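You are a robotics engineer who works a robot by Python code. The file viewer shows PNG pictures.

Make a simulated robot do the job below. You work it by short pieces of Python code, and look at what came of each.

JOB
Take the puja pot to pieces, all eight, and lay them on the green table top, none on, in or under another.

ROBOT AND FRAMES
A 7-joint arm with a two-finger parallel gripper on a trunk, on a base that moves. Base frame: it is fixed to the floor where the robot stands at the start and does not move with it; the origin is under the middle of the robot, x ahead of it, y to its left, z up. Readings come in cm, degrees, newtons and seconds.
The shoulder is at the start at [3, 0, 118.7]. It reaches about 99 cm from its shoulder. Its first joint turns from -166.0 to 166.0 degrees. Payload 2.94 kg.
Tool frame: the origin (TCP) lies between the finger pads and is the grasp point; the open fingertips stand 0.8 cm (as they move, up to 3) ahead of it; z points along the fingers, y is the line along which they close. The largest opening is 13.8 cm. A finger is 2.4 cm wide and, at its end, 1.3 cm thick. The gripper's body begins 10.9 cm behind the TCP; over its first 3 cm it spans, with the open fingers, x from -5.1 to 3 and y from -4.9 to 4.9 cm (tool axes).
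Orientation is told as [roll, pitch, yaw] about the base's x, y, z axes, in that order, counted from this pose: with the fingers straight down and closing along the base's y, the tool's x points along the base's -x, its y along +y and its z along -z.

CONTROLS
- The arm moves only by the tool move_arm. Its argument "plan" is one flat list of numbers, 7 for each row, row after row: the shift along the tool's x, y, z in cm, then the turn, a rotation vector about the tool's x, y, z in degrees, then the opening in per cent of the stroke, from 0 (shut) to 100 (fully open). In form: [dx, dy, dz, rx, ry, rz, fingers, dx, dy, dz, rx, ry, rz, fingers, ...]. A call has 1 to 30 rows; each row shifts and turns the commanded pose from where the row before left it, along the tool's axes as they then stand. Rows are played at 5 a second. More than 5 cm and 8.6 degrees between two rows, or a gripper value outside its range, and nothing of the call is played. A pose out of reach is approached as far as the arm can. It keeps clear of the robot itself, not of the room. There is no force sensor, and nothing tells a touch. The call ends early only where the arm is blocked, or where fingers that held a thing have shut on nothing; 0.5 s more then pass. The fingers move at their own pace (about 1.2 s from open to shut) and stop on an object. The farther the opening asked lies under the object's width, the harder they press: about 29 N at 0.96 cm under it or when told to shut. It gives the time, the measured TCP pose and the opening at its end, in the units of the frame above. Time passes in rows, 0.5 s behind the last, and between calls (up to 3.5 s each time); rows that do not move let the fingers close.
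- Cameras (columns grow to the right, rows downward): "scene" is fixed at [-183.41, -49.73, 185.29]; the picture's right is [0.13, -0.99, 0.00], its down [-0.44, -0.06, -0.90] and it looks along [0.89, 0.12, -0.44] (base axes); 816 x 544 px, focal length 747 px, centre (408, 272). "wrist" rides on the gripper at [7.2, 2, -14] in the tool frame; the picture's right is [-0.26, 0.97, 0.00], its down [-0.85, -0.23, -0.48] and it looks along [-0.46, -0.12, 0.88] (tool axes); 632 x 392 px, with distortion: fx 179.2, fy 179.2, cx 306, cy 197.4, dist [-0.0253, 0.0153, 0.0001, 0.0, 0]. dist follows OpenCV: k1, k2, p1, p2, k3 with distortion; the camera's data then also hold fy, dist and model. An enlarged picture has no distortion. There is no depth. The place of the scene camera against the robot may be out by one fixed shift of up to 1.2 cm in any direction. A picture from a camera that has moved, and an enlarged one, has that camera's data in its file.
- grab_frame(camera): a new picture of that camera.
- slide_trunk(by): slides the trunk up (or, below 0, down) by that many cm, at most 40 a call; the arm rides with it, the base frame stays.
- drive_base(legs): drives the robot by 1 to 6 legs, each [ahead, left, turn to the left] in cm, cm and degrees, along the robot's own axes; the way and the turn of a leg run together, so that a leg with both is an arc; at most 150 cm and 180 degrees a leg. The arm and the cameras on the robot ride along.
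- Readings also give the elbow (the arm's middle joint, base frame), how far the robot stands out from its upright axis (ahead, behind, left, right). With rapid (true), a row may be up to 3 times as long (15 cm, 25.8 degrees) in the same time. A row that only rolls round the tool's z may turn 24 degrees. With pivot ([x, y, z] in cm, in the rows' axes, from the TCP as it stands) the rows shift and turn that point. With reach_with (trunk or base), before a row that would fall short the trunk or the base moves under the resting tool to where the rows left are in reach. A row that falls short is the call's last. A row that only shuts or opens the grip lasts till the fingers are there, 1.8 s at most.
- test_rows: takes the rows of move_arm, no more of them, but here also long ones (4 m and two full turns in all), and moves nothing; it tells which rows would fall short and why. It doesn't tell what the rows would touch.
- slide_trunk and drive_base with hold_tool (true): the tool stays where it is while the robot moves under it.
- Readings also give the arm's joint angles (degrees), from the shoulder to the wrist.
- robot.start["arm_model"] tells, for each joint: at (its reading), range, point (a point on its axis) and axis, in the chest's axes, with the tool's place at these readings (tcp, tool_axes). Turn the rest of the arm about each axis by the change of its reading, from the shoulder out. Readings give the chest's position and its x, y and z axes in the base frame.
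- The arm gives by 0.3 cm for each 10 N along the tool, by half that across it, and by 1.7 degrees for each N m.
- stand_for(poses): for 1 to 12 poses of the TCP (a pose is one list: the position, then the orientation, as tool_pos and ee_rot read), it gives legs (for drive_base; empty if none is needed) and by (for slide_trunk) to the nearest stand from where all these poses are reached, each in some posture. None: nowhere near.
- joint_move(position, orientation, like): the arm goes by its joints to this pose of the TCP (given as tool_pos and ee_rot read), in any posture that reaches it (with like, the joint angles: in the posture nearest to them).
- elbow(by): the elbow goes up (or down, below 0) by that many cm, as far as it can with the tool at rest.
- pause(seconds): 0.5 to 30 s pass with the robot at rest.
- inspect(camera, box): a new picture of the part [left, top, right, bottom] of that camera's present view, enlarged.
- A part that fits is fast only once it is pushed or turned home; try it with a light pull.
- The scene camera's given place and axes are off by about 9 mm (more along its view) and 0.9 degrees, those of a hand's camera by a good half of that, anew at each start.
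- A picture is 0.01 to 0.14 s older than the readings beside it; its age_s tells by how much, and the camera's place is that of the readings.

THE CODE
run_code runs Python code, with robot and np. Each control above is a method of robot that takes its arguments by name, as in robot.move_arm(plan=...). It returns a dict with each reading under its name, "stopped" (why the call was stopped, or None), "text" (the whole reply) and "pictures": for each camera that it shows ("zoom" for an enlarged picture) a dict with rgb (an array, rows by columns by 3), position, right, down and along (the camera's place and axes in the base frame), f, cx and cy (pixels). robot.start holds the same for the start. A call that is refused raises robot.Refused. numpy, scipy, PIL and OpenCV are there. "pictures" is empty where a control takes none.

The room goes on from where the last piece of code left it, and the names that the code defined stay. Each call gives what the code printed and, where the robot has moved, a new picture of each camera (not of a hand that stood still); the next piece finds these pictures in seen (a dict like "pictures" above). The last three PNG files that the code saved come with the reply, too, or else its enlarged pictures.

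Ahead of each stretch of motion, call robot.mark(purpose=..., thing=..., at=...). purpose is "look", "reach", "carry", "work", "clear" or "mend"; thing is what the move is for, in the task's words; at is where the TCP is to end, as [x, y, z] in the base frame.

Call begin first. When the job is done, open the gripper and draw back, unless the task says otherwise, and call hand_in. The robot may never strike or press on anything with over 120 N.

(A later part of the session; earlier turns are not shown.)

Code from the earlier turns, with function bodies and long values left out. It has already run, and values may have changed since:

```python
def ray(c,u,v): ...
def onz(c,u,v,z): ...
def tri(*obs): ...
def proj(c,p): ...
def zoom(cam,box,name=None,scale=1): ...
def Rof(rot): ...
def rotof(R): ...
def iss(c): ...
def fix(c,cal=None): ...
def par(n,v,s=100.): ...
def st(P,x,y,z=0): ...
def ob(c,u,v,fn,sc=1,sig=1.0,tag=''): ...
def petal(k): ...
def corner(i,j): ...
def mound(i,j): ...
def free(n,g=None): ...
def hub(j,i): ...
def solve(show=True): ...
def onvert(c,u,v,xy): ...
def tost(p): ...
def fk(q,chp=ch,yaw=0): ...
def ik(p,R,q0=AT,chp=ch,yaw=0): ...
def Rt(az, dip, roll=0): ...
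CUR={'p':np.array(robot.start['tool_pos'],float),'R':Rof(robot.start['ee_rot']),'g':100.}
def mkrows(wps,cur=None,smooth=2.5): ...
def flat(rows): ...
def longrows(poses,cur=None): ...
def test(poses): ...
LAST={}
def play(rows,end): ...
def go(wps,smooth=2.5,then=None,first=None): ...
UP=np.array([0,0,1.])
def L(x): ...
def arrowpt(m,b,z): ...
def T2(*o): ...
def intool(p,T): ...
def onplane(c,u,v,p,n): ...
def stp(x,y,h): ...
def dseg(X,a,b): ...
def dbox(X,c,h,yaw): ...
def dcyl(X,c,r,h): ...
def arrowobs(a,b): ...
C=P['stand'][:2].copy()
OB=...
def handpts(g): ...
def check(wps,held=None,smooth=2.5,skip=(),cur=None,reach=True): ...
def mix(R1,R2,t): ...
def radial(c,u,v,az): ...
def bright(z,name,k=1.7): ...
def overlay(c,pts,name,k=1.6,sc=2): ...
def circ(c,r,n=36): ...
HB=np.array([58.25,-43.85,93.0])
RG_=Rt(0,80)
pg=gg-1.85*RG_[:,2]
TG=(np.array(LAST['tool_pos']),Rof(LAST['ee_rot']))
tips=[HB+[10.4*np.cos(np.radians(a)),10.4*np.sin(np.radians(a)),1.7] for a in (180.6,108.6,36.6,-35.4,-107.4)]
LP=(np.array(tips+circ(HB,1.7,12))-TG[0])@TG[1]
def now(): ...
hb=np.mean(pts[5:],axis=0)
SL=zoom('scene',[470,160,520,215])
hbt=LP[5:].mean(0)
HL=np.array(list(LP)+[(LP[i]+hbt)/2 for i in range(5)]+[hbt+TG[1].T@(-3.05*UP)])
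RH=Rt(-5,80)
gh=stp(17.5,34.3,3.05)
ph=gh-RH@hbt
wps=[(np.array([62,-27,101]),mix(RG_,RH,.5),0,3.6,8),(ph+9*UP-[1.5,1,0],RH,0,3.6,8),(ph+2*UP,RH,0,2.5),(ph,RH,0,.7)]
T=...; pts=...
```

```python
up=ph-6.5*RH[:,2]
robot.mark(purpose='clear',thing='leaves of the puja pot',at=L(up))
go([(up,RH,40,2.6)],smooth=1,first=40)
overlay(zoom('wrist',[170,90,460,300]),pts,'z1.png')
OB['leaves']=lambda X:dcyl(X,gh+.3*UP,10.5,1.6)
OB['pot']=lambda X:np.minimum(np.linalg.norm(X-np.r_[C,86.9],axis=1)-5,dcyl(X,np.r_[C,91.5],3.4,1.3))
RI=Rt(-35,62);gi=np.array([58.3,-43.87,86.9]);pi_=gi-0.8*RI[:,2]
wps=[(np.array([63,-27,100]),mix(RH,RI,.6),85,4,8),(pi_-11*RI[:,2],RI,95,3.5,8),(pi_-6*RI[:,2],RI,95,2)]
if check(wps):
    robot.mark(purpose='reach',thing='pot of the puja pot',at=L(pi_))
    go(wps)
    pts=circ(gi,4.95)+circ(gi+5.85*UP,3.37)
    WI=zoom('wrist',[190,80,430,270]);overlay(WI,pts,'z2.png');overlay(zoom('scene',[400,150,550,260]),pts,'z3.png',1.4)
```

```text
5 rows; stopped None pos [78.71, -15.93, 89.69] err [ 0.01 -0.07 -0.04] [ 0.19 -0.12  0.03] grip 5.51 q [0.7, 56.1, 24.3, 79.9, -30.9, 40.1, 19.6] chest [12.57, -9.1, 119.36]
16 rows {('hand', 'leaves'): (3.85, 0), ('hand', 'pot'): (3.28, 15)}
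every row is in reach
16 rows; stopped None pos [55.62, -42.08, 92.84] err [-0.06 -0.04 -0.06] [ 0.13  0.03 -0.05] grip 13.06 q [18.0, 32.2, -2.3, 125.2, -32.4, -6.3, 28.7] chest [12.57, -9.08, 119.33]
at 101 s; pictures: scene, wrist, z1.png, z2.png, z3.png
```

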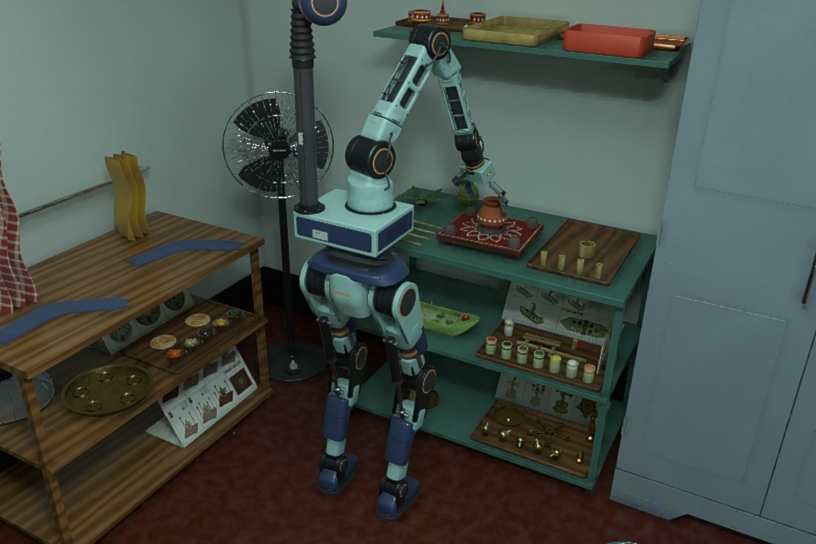

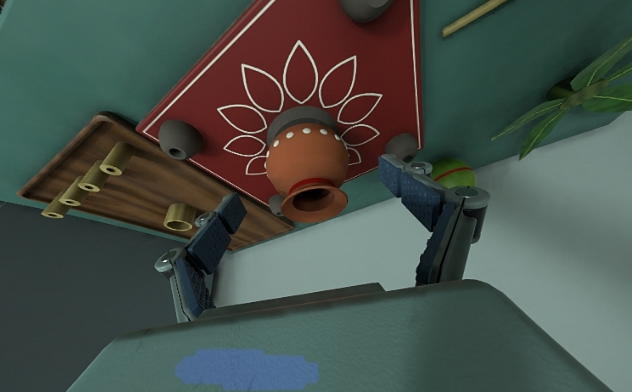

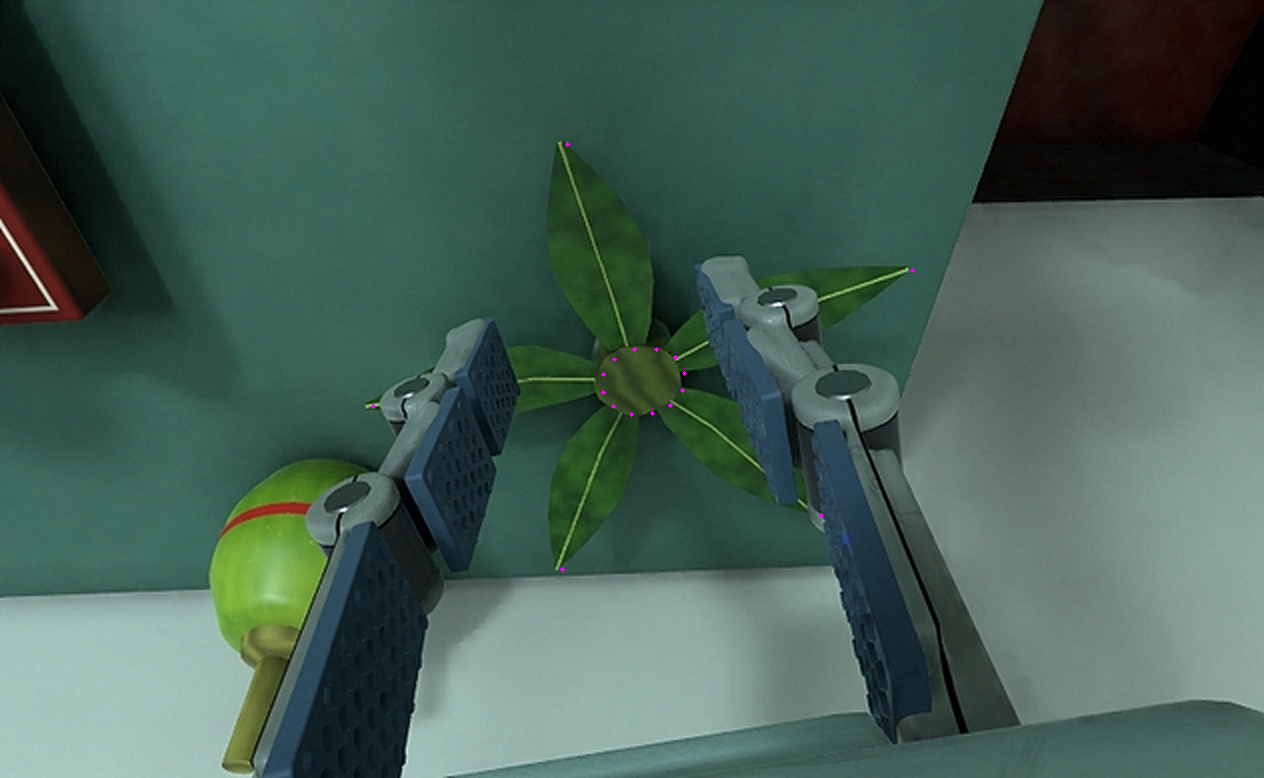

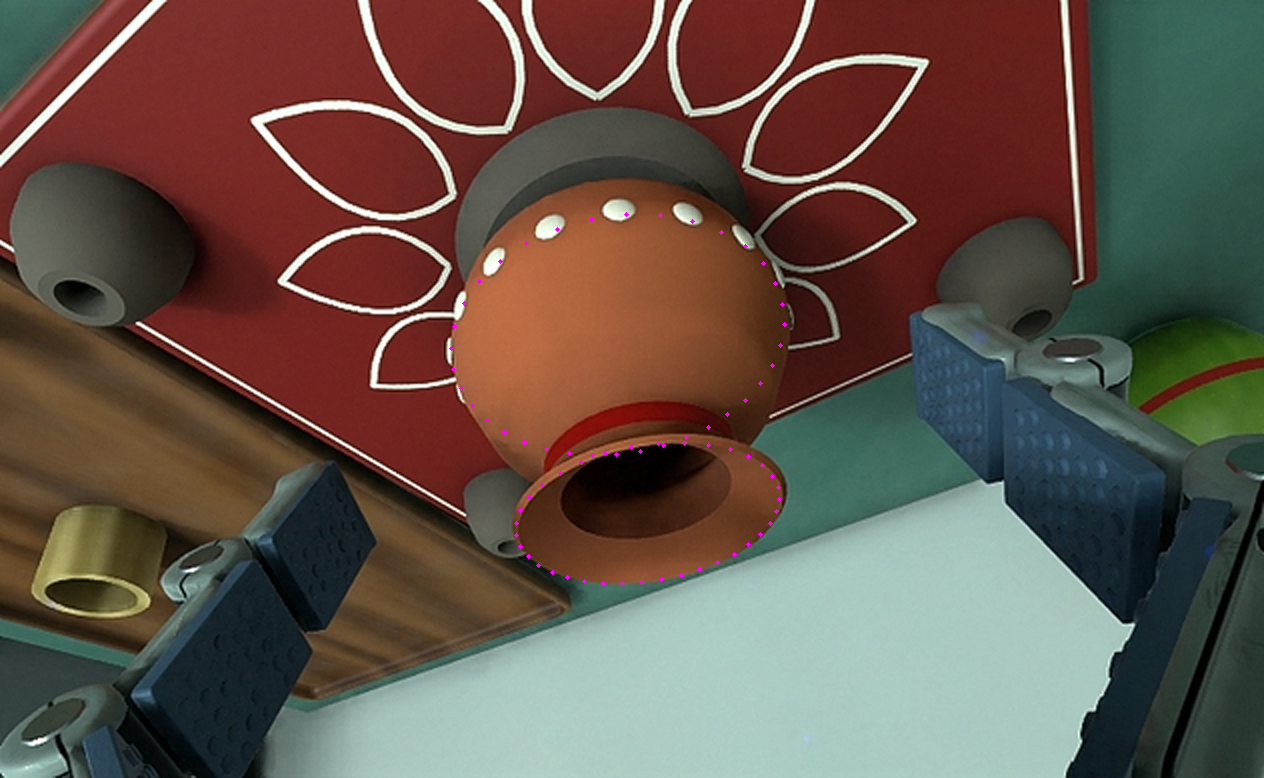

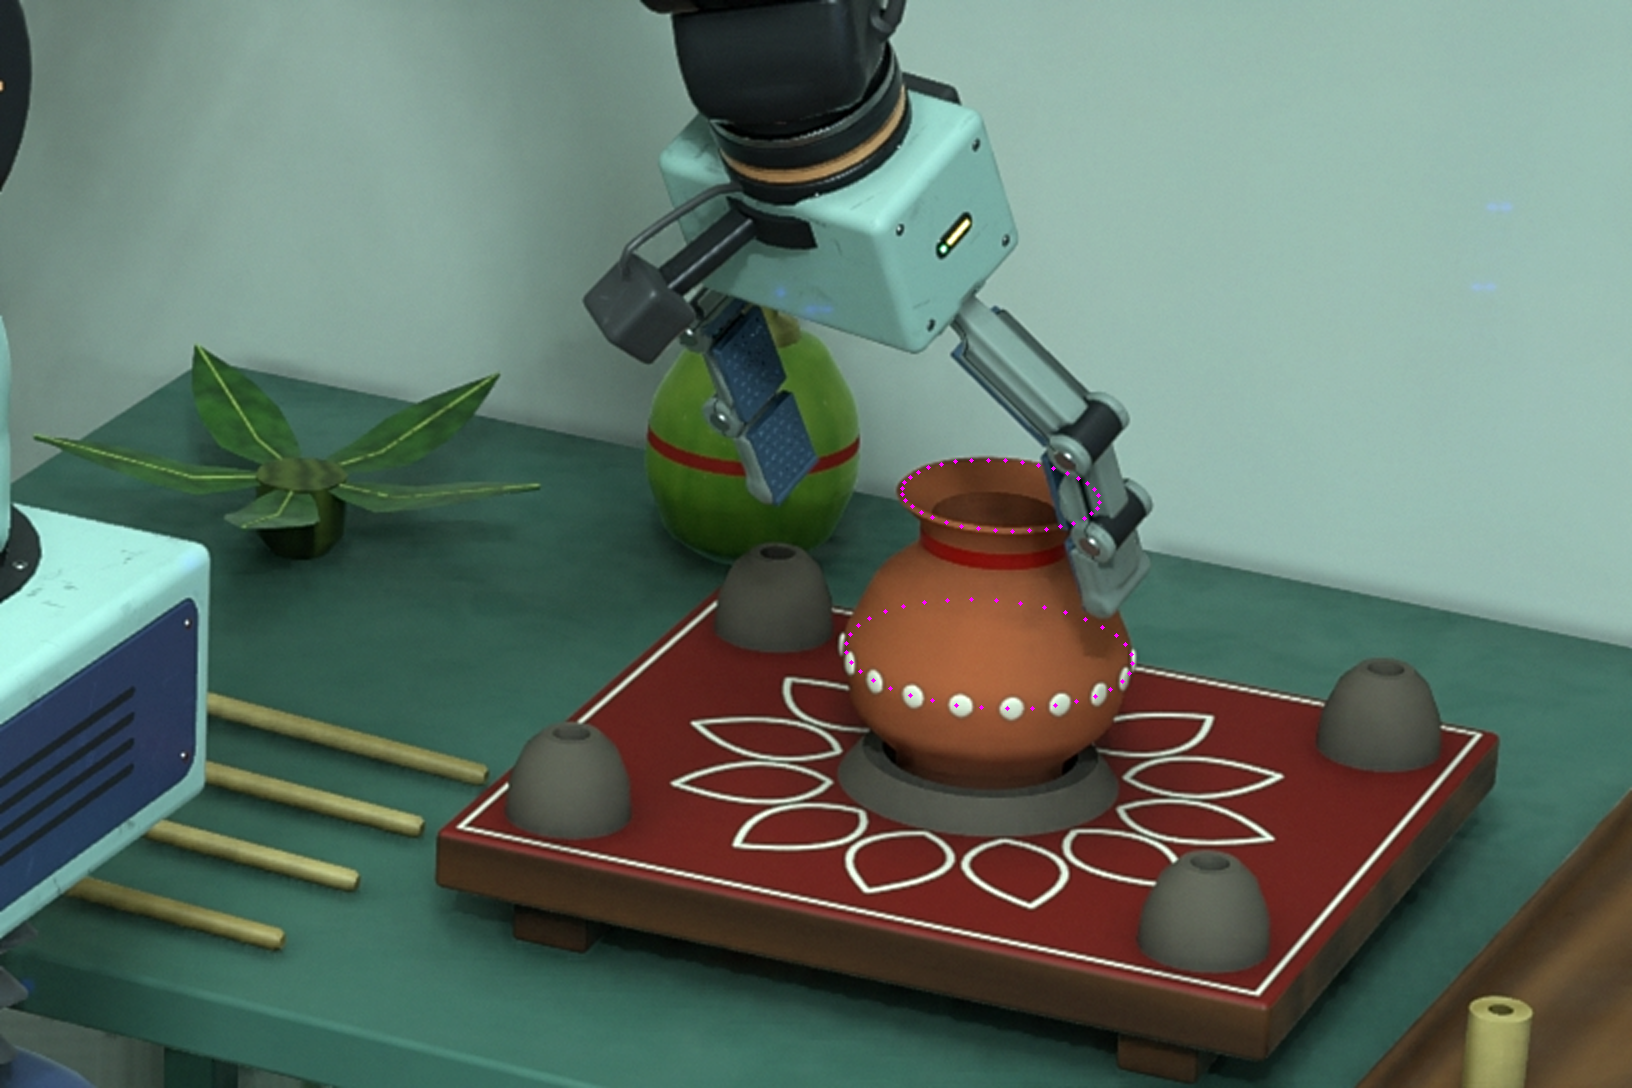

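```python
r=go([(pi_,RI,90,1.9)],smooth=1.5,then=0)
assert 9<r['grip_width']<10.8
robot.mark(purpose='work',thing='pot of the puja pot',at=L(pi_+6*UP))
r=go([(pi_+2*UP,RI,0,.9),(pi_+6*UP,RI,0,2)],smooth=1.5)
TI=now();cc=TI[0]+TI[1]@[0,0,.8]
pts=circ(cc,4.95)+circ(cc+5.85*UP,3.37)+circ(cc-4.8*UP,2.8)
overlay(zoom('wrist',[190,50,430,290]),pts,'z2.png');SP=zoom('scene',[450,165,540,240]);overlay(SP,pts,'z3.png',1.6)
```

```text
6 rows; stopped None pos [58.01, -43.68, 87.65] err [ 0.02 -0.03  0.04] [ 0.14 -0.1   0.09] grip 9.8 q [15.1, 42.5, -5.1, 118.4, -29.9, -10.0, 27.9] chest [12.56, -9.1, 119.33]
6 rows; stopped None pos [57.92, -43.53, 93.57] err [-0.07  0.12 -0.04] [ 0.2  -0.02  0.09] grip 9.8 q [22.4, 33.5, 3.2, 119.8, -32.8, -1.2, 28.0] chest [12.57, -9.11, 119.33]
at 105 s; pictures: scene, wrist, z2.png, z3.png
```

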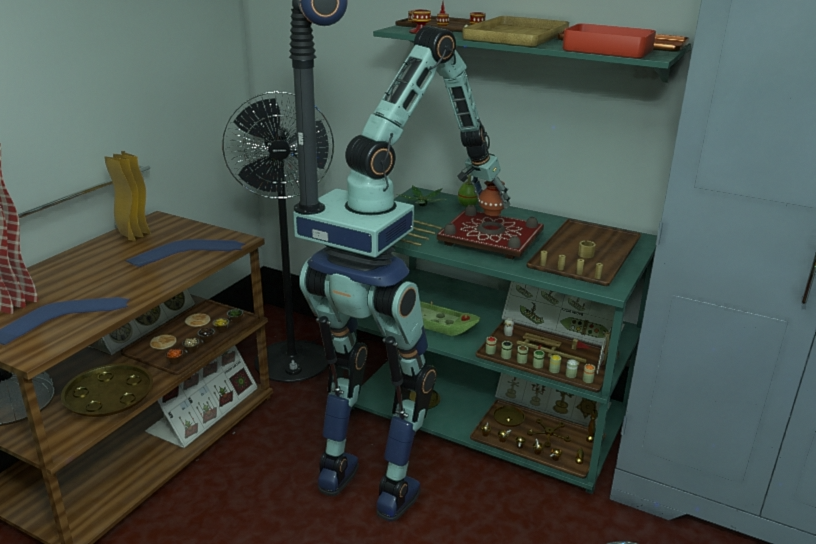

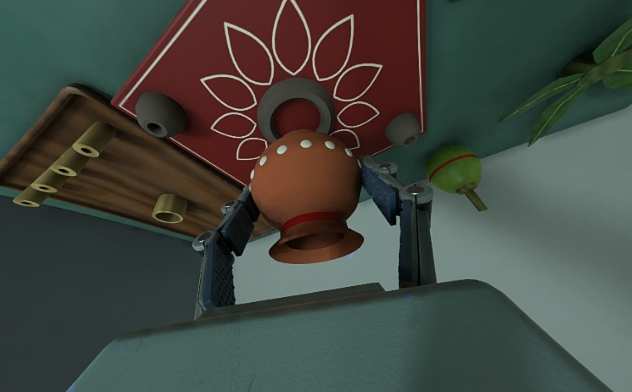

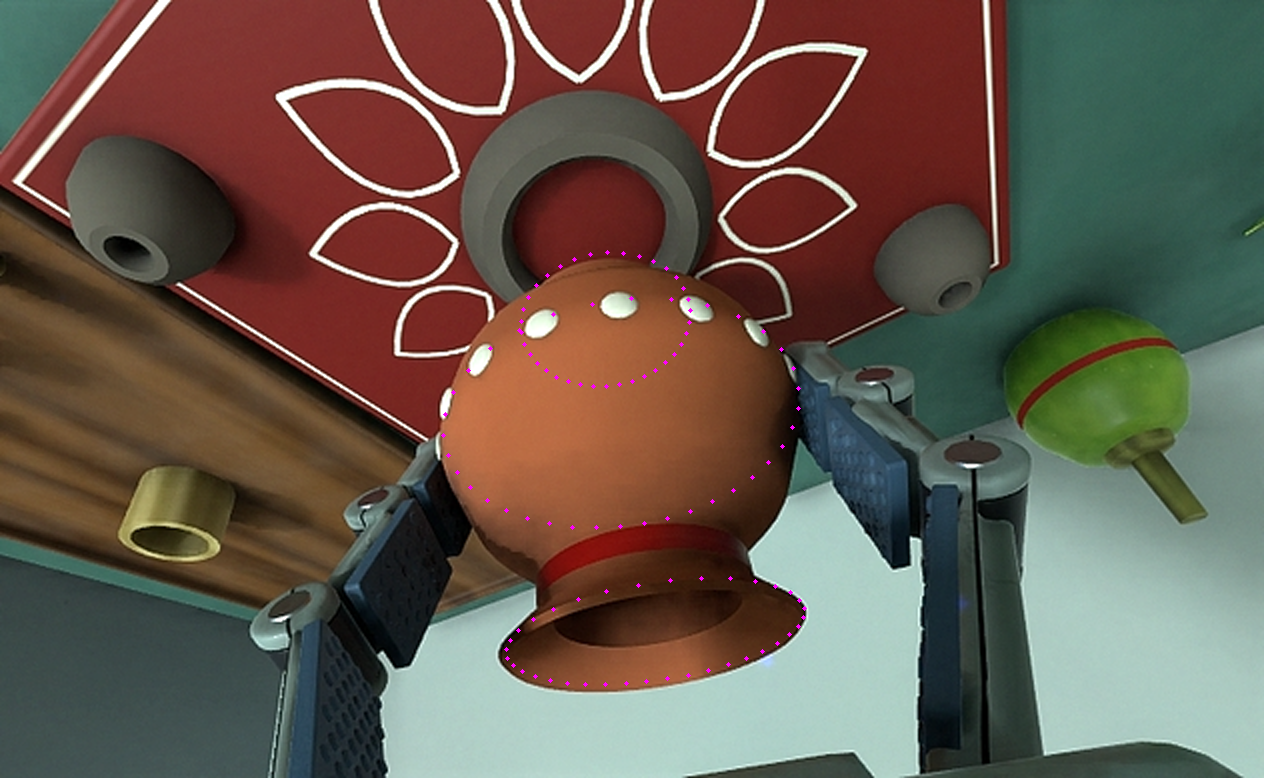

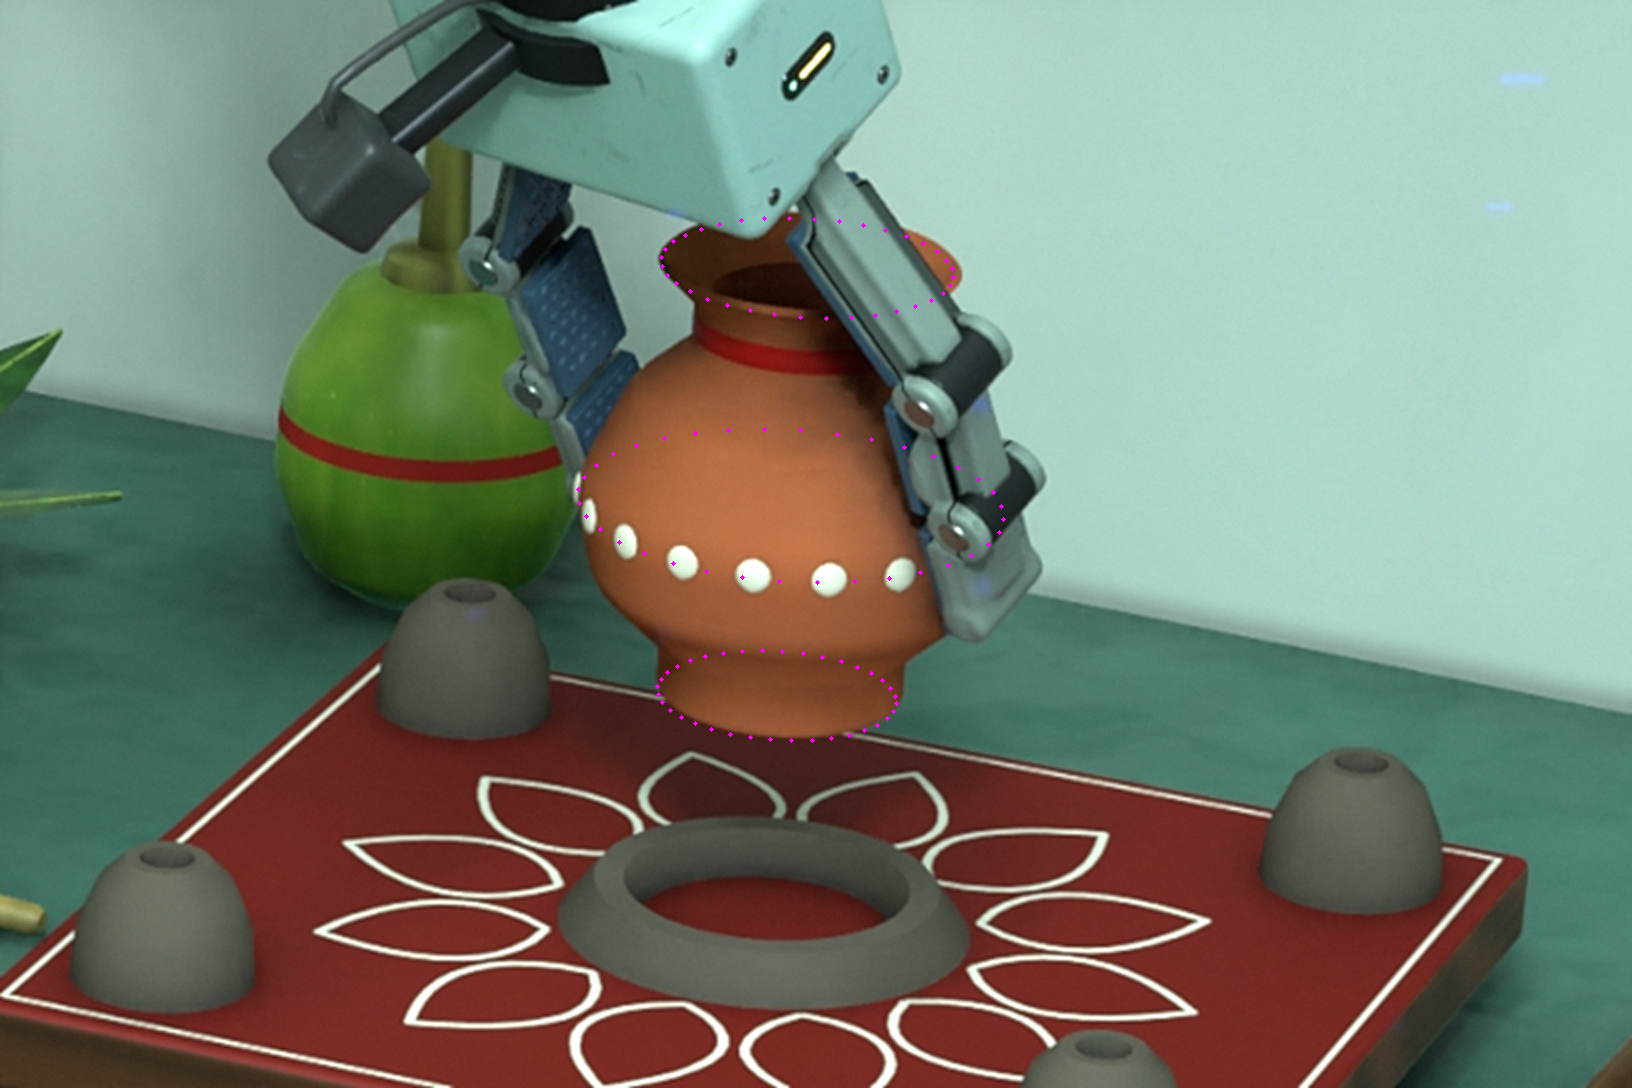

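```python
del OB['pot'];OB['ring']=lambda X:dcyl(X,np.r_[C,82.8],4.9,.7)
HP=(np.array(circ(cc,5,16)+circ(cc-4.8*UP,2.8,8)+circ(cc-2.5*UP,4.3,12))-TI[0])@TI[1]
RJ=Rt(-28,62);gj=stp(23,0.5,4.75);pj=gj-.8*RJ[:,2]
wps=[(pj+10*UP-[1.5,-.5,0],RJ,0,3.4,8),(pj+2*UP,RJ,0,2.5),(pj,RJ,0,.7)]
if check(wps,HP):
    robot.mark(purpose='carry',thing='pot of the puja pot',at=L(pj))
    go(wps)
    T=now();cc=T[0]+T[1]@[0,0,.8]
    pts=circ(cc,4.95)+circ(cc+5.85*UP,3.37)+circ(cc-4.8*UP,2.8)
    overlay(zoom('wrist',[190,50,430,290]),pts,'z2.png');zoom('scene',[440,160,560,250],'z3.png')
    print(LAST['elbow'])
```

```text
15 rows {('held', 'table'): (-0.06, 14), ('hand', 'table'): (2.45, 14)}
every row is in reach
15 rows; stopped None pos [80.24, -50.05, 83.59] err [ 0.06  0.05 -0.09] [ 0.08 -0.04  0.25] grip 9.8 q [23.3, 71.8, 20.8, 61.6, -35.7, 23.4, 16.7] chest [12.54, -8.93, 119.11]
[42.12, -33.2, 127.16]
at 108 s; pictures: scene, wrist, z2.png, z3.png
```

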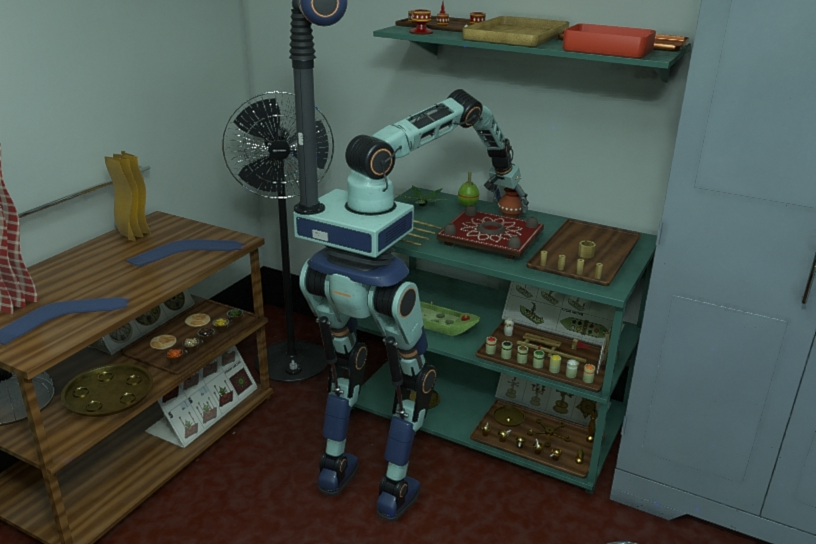

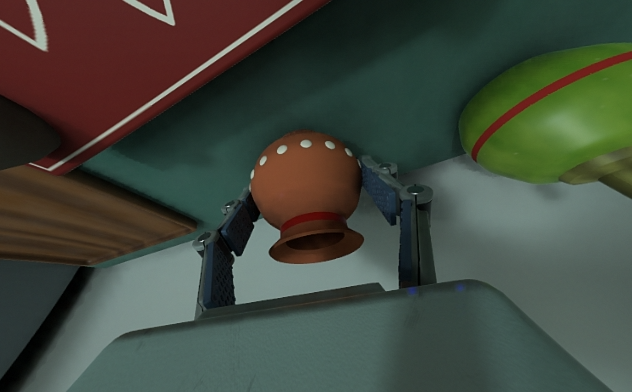

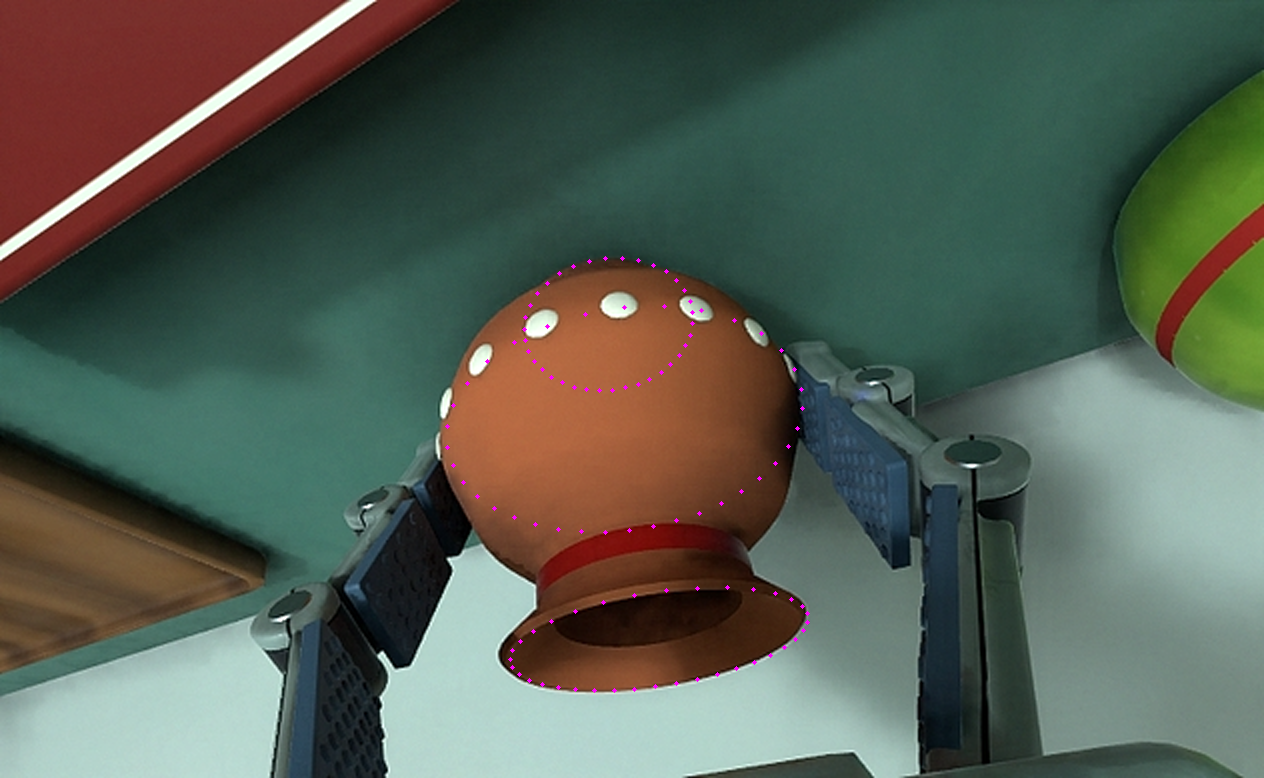

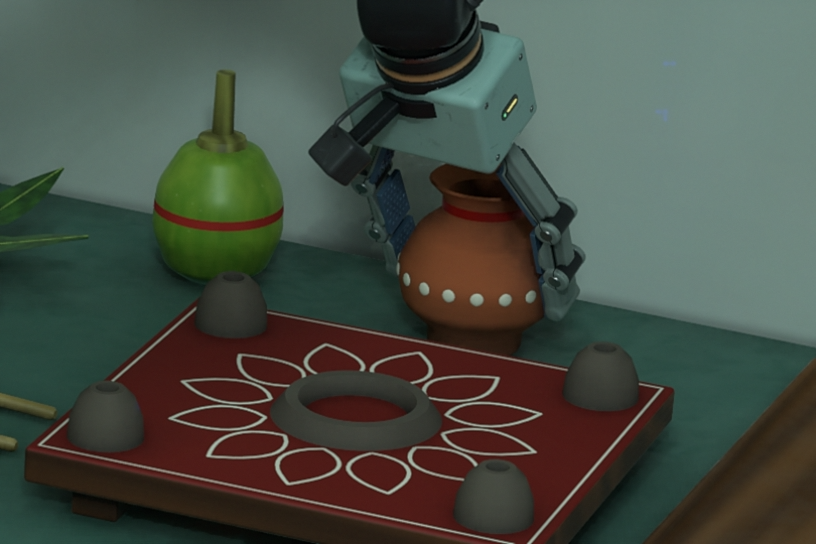

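```python
OB['pot']=lambda X:np.minimum(np.linalg.norm(X-gj,axis=1)-5,dcyl(X,gj+4.6*UP,3.4,1.3))
pend=np.array([56,-35,104.]);RK=Rt(-26,75)
wps=[(pj-12*RJ[:,2],RJ,90,2.8),(pend,RK,100,3.8,8)]
if check(wps,smooth=1.5,cur=dict(CUR,g=90)):
    robot.mark(purpose='clear',thing='pot of the puja pot',at=L(pend))
    go(wps,smooth=1.5,first=90)
    WZ=zoom('wrist',[150,0,632,290]);overlay(WZ,pts,'z1.png',1.5)
    bright(zoom('scene',[380,160,660,310]),'z2.png',1.4)
    bright(zoom('scene',[170,365,225,410]),'z3.png',3)
```

```text
13 rows {('hand', 'pot'): (1.21, 0)}
every row is in reach
14 rows; stopped None pos [55.9, -35.05, 103.96] err [-0.1  -0.05 -0.04] [-0.13 -0.05  0.17] grip 13.69 q [44.5, 19.7, 36.4, 119.0, -20.1, 31.1, 10.7] chest [12.51, -8.91, 119.13]
at 112 s; pictures: scene, wrist, z1.png, z2.png, z3.png
```

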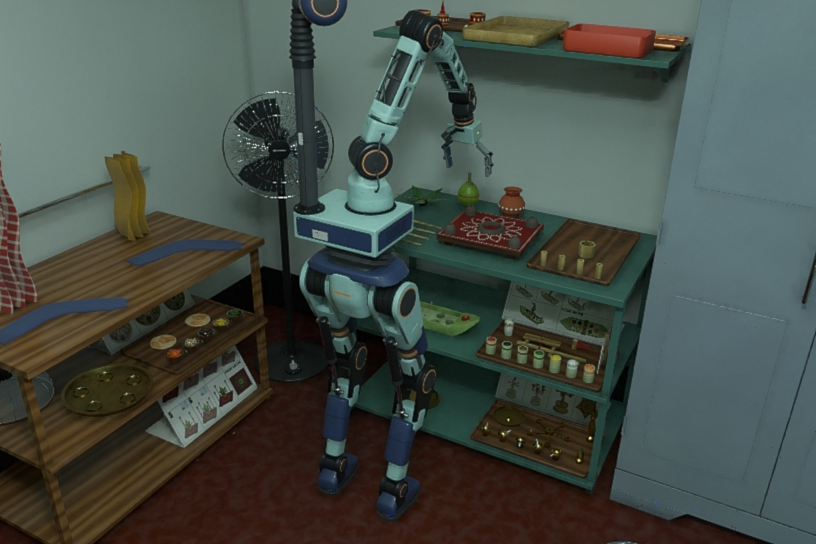

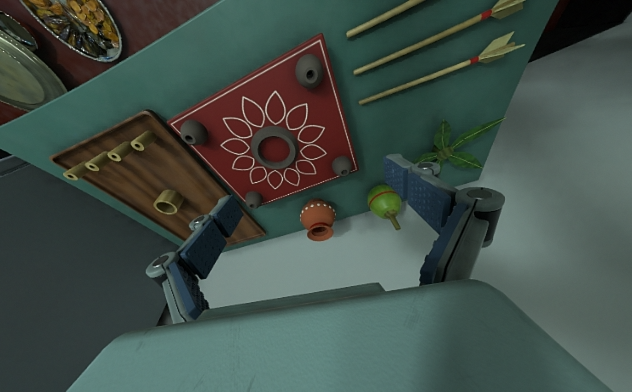

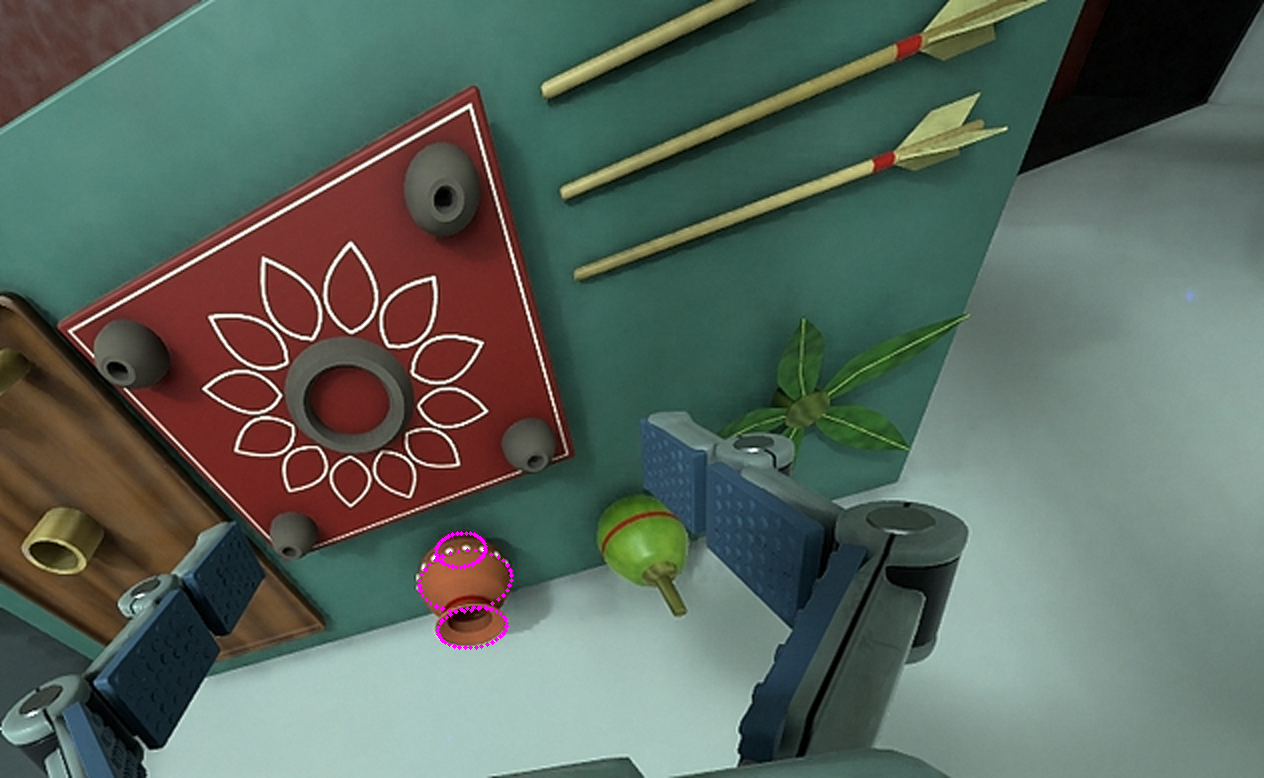

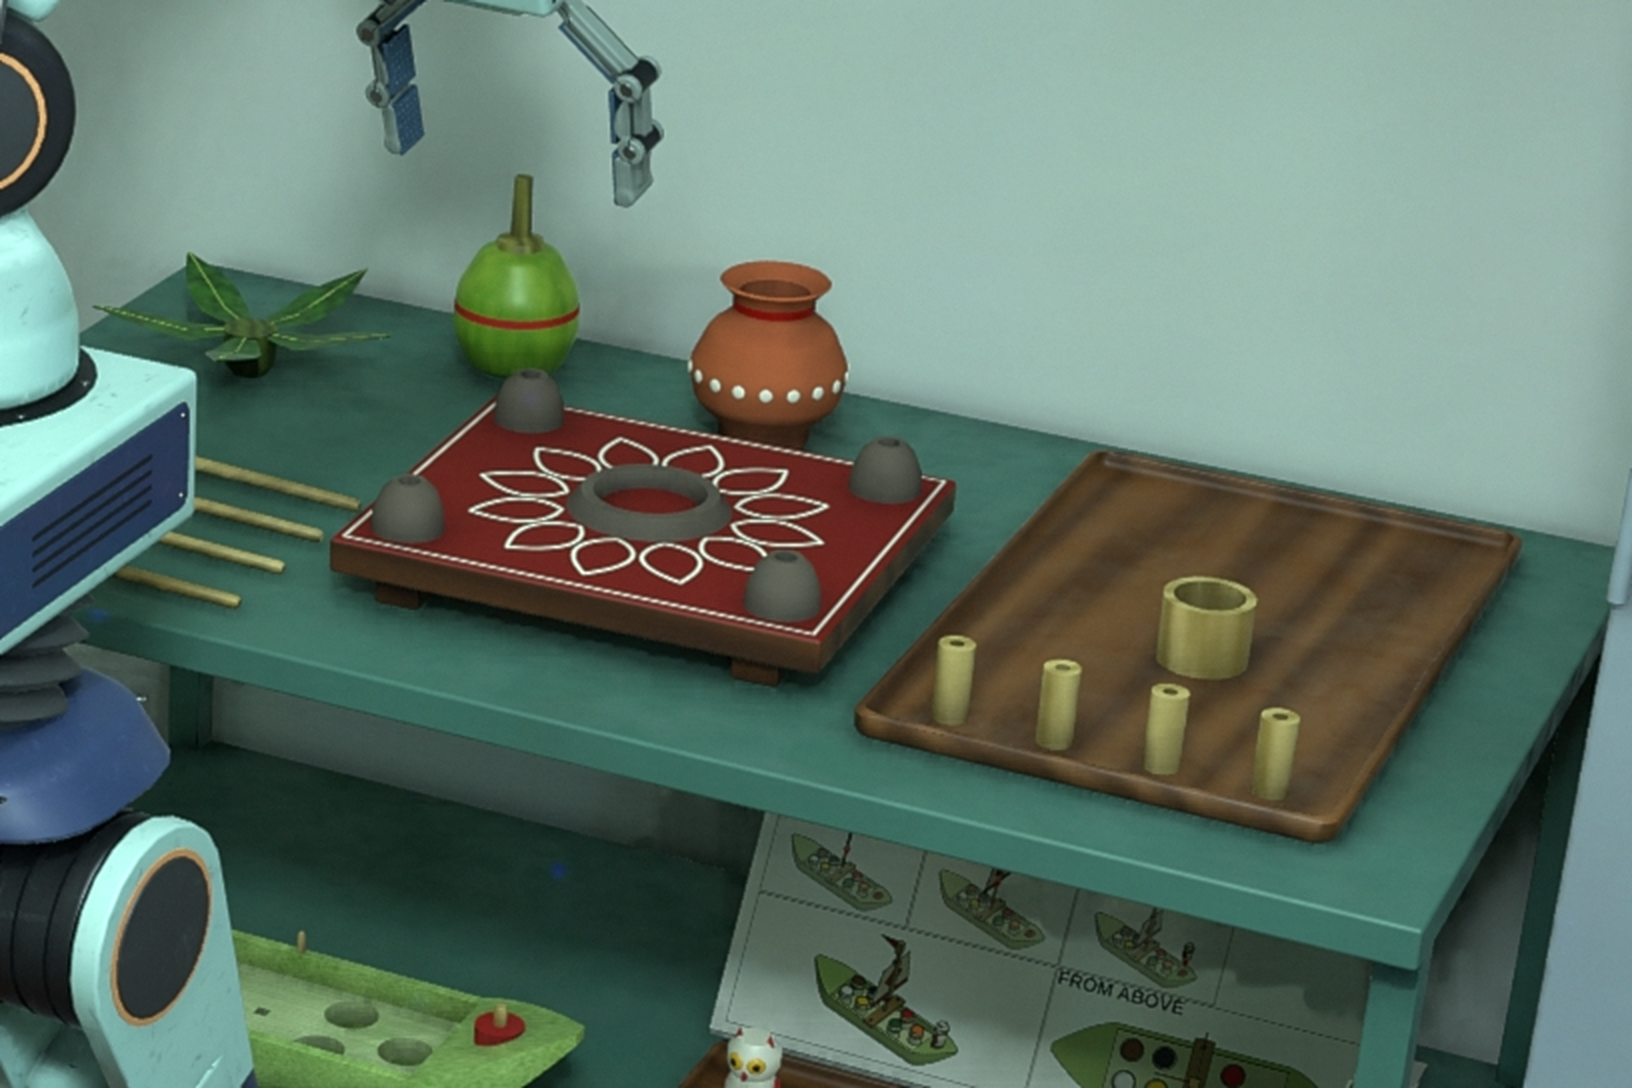

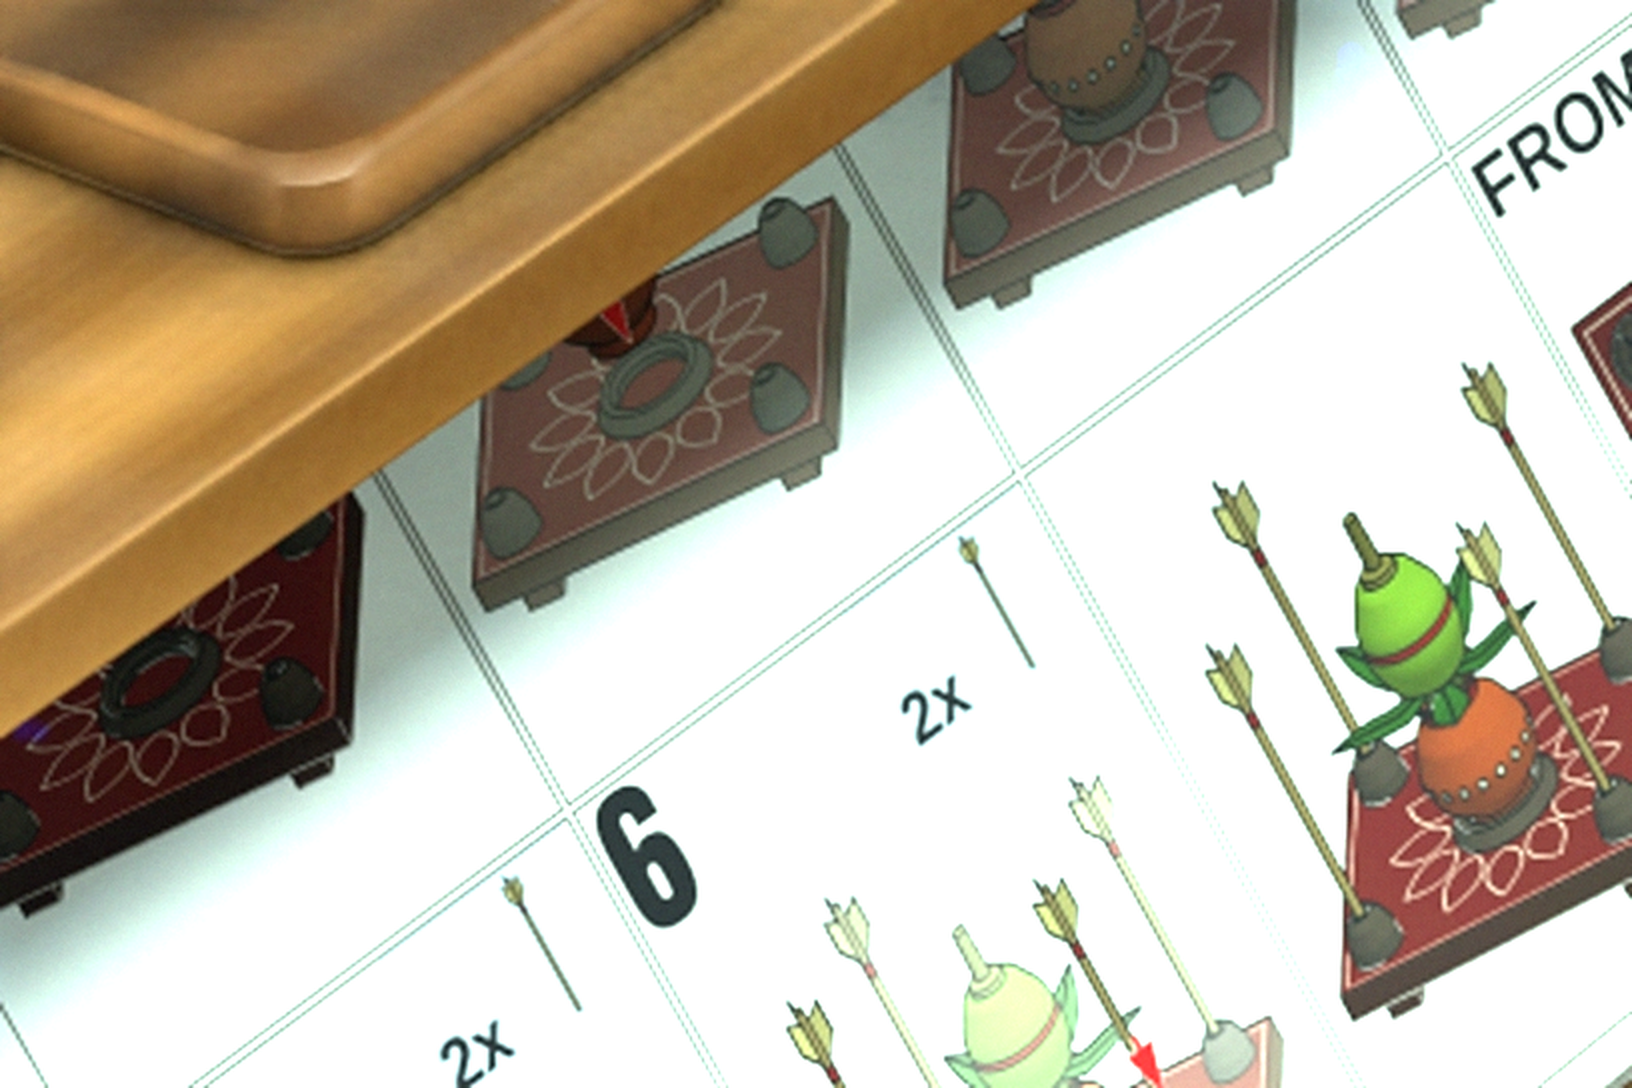

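Request:
hand_in()

```text
Handed in.
```

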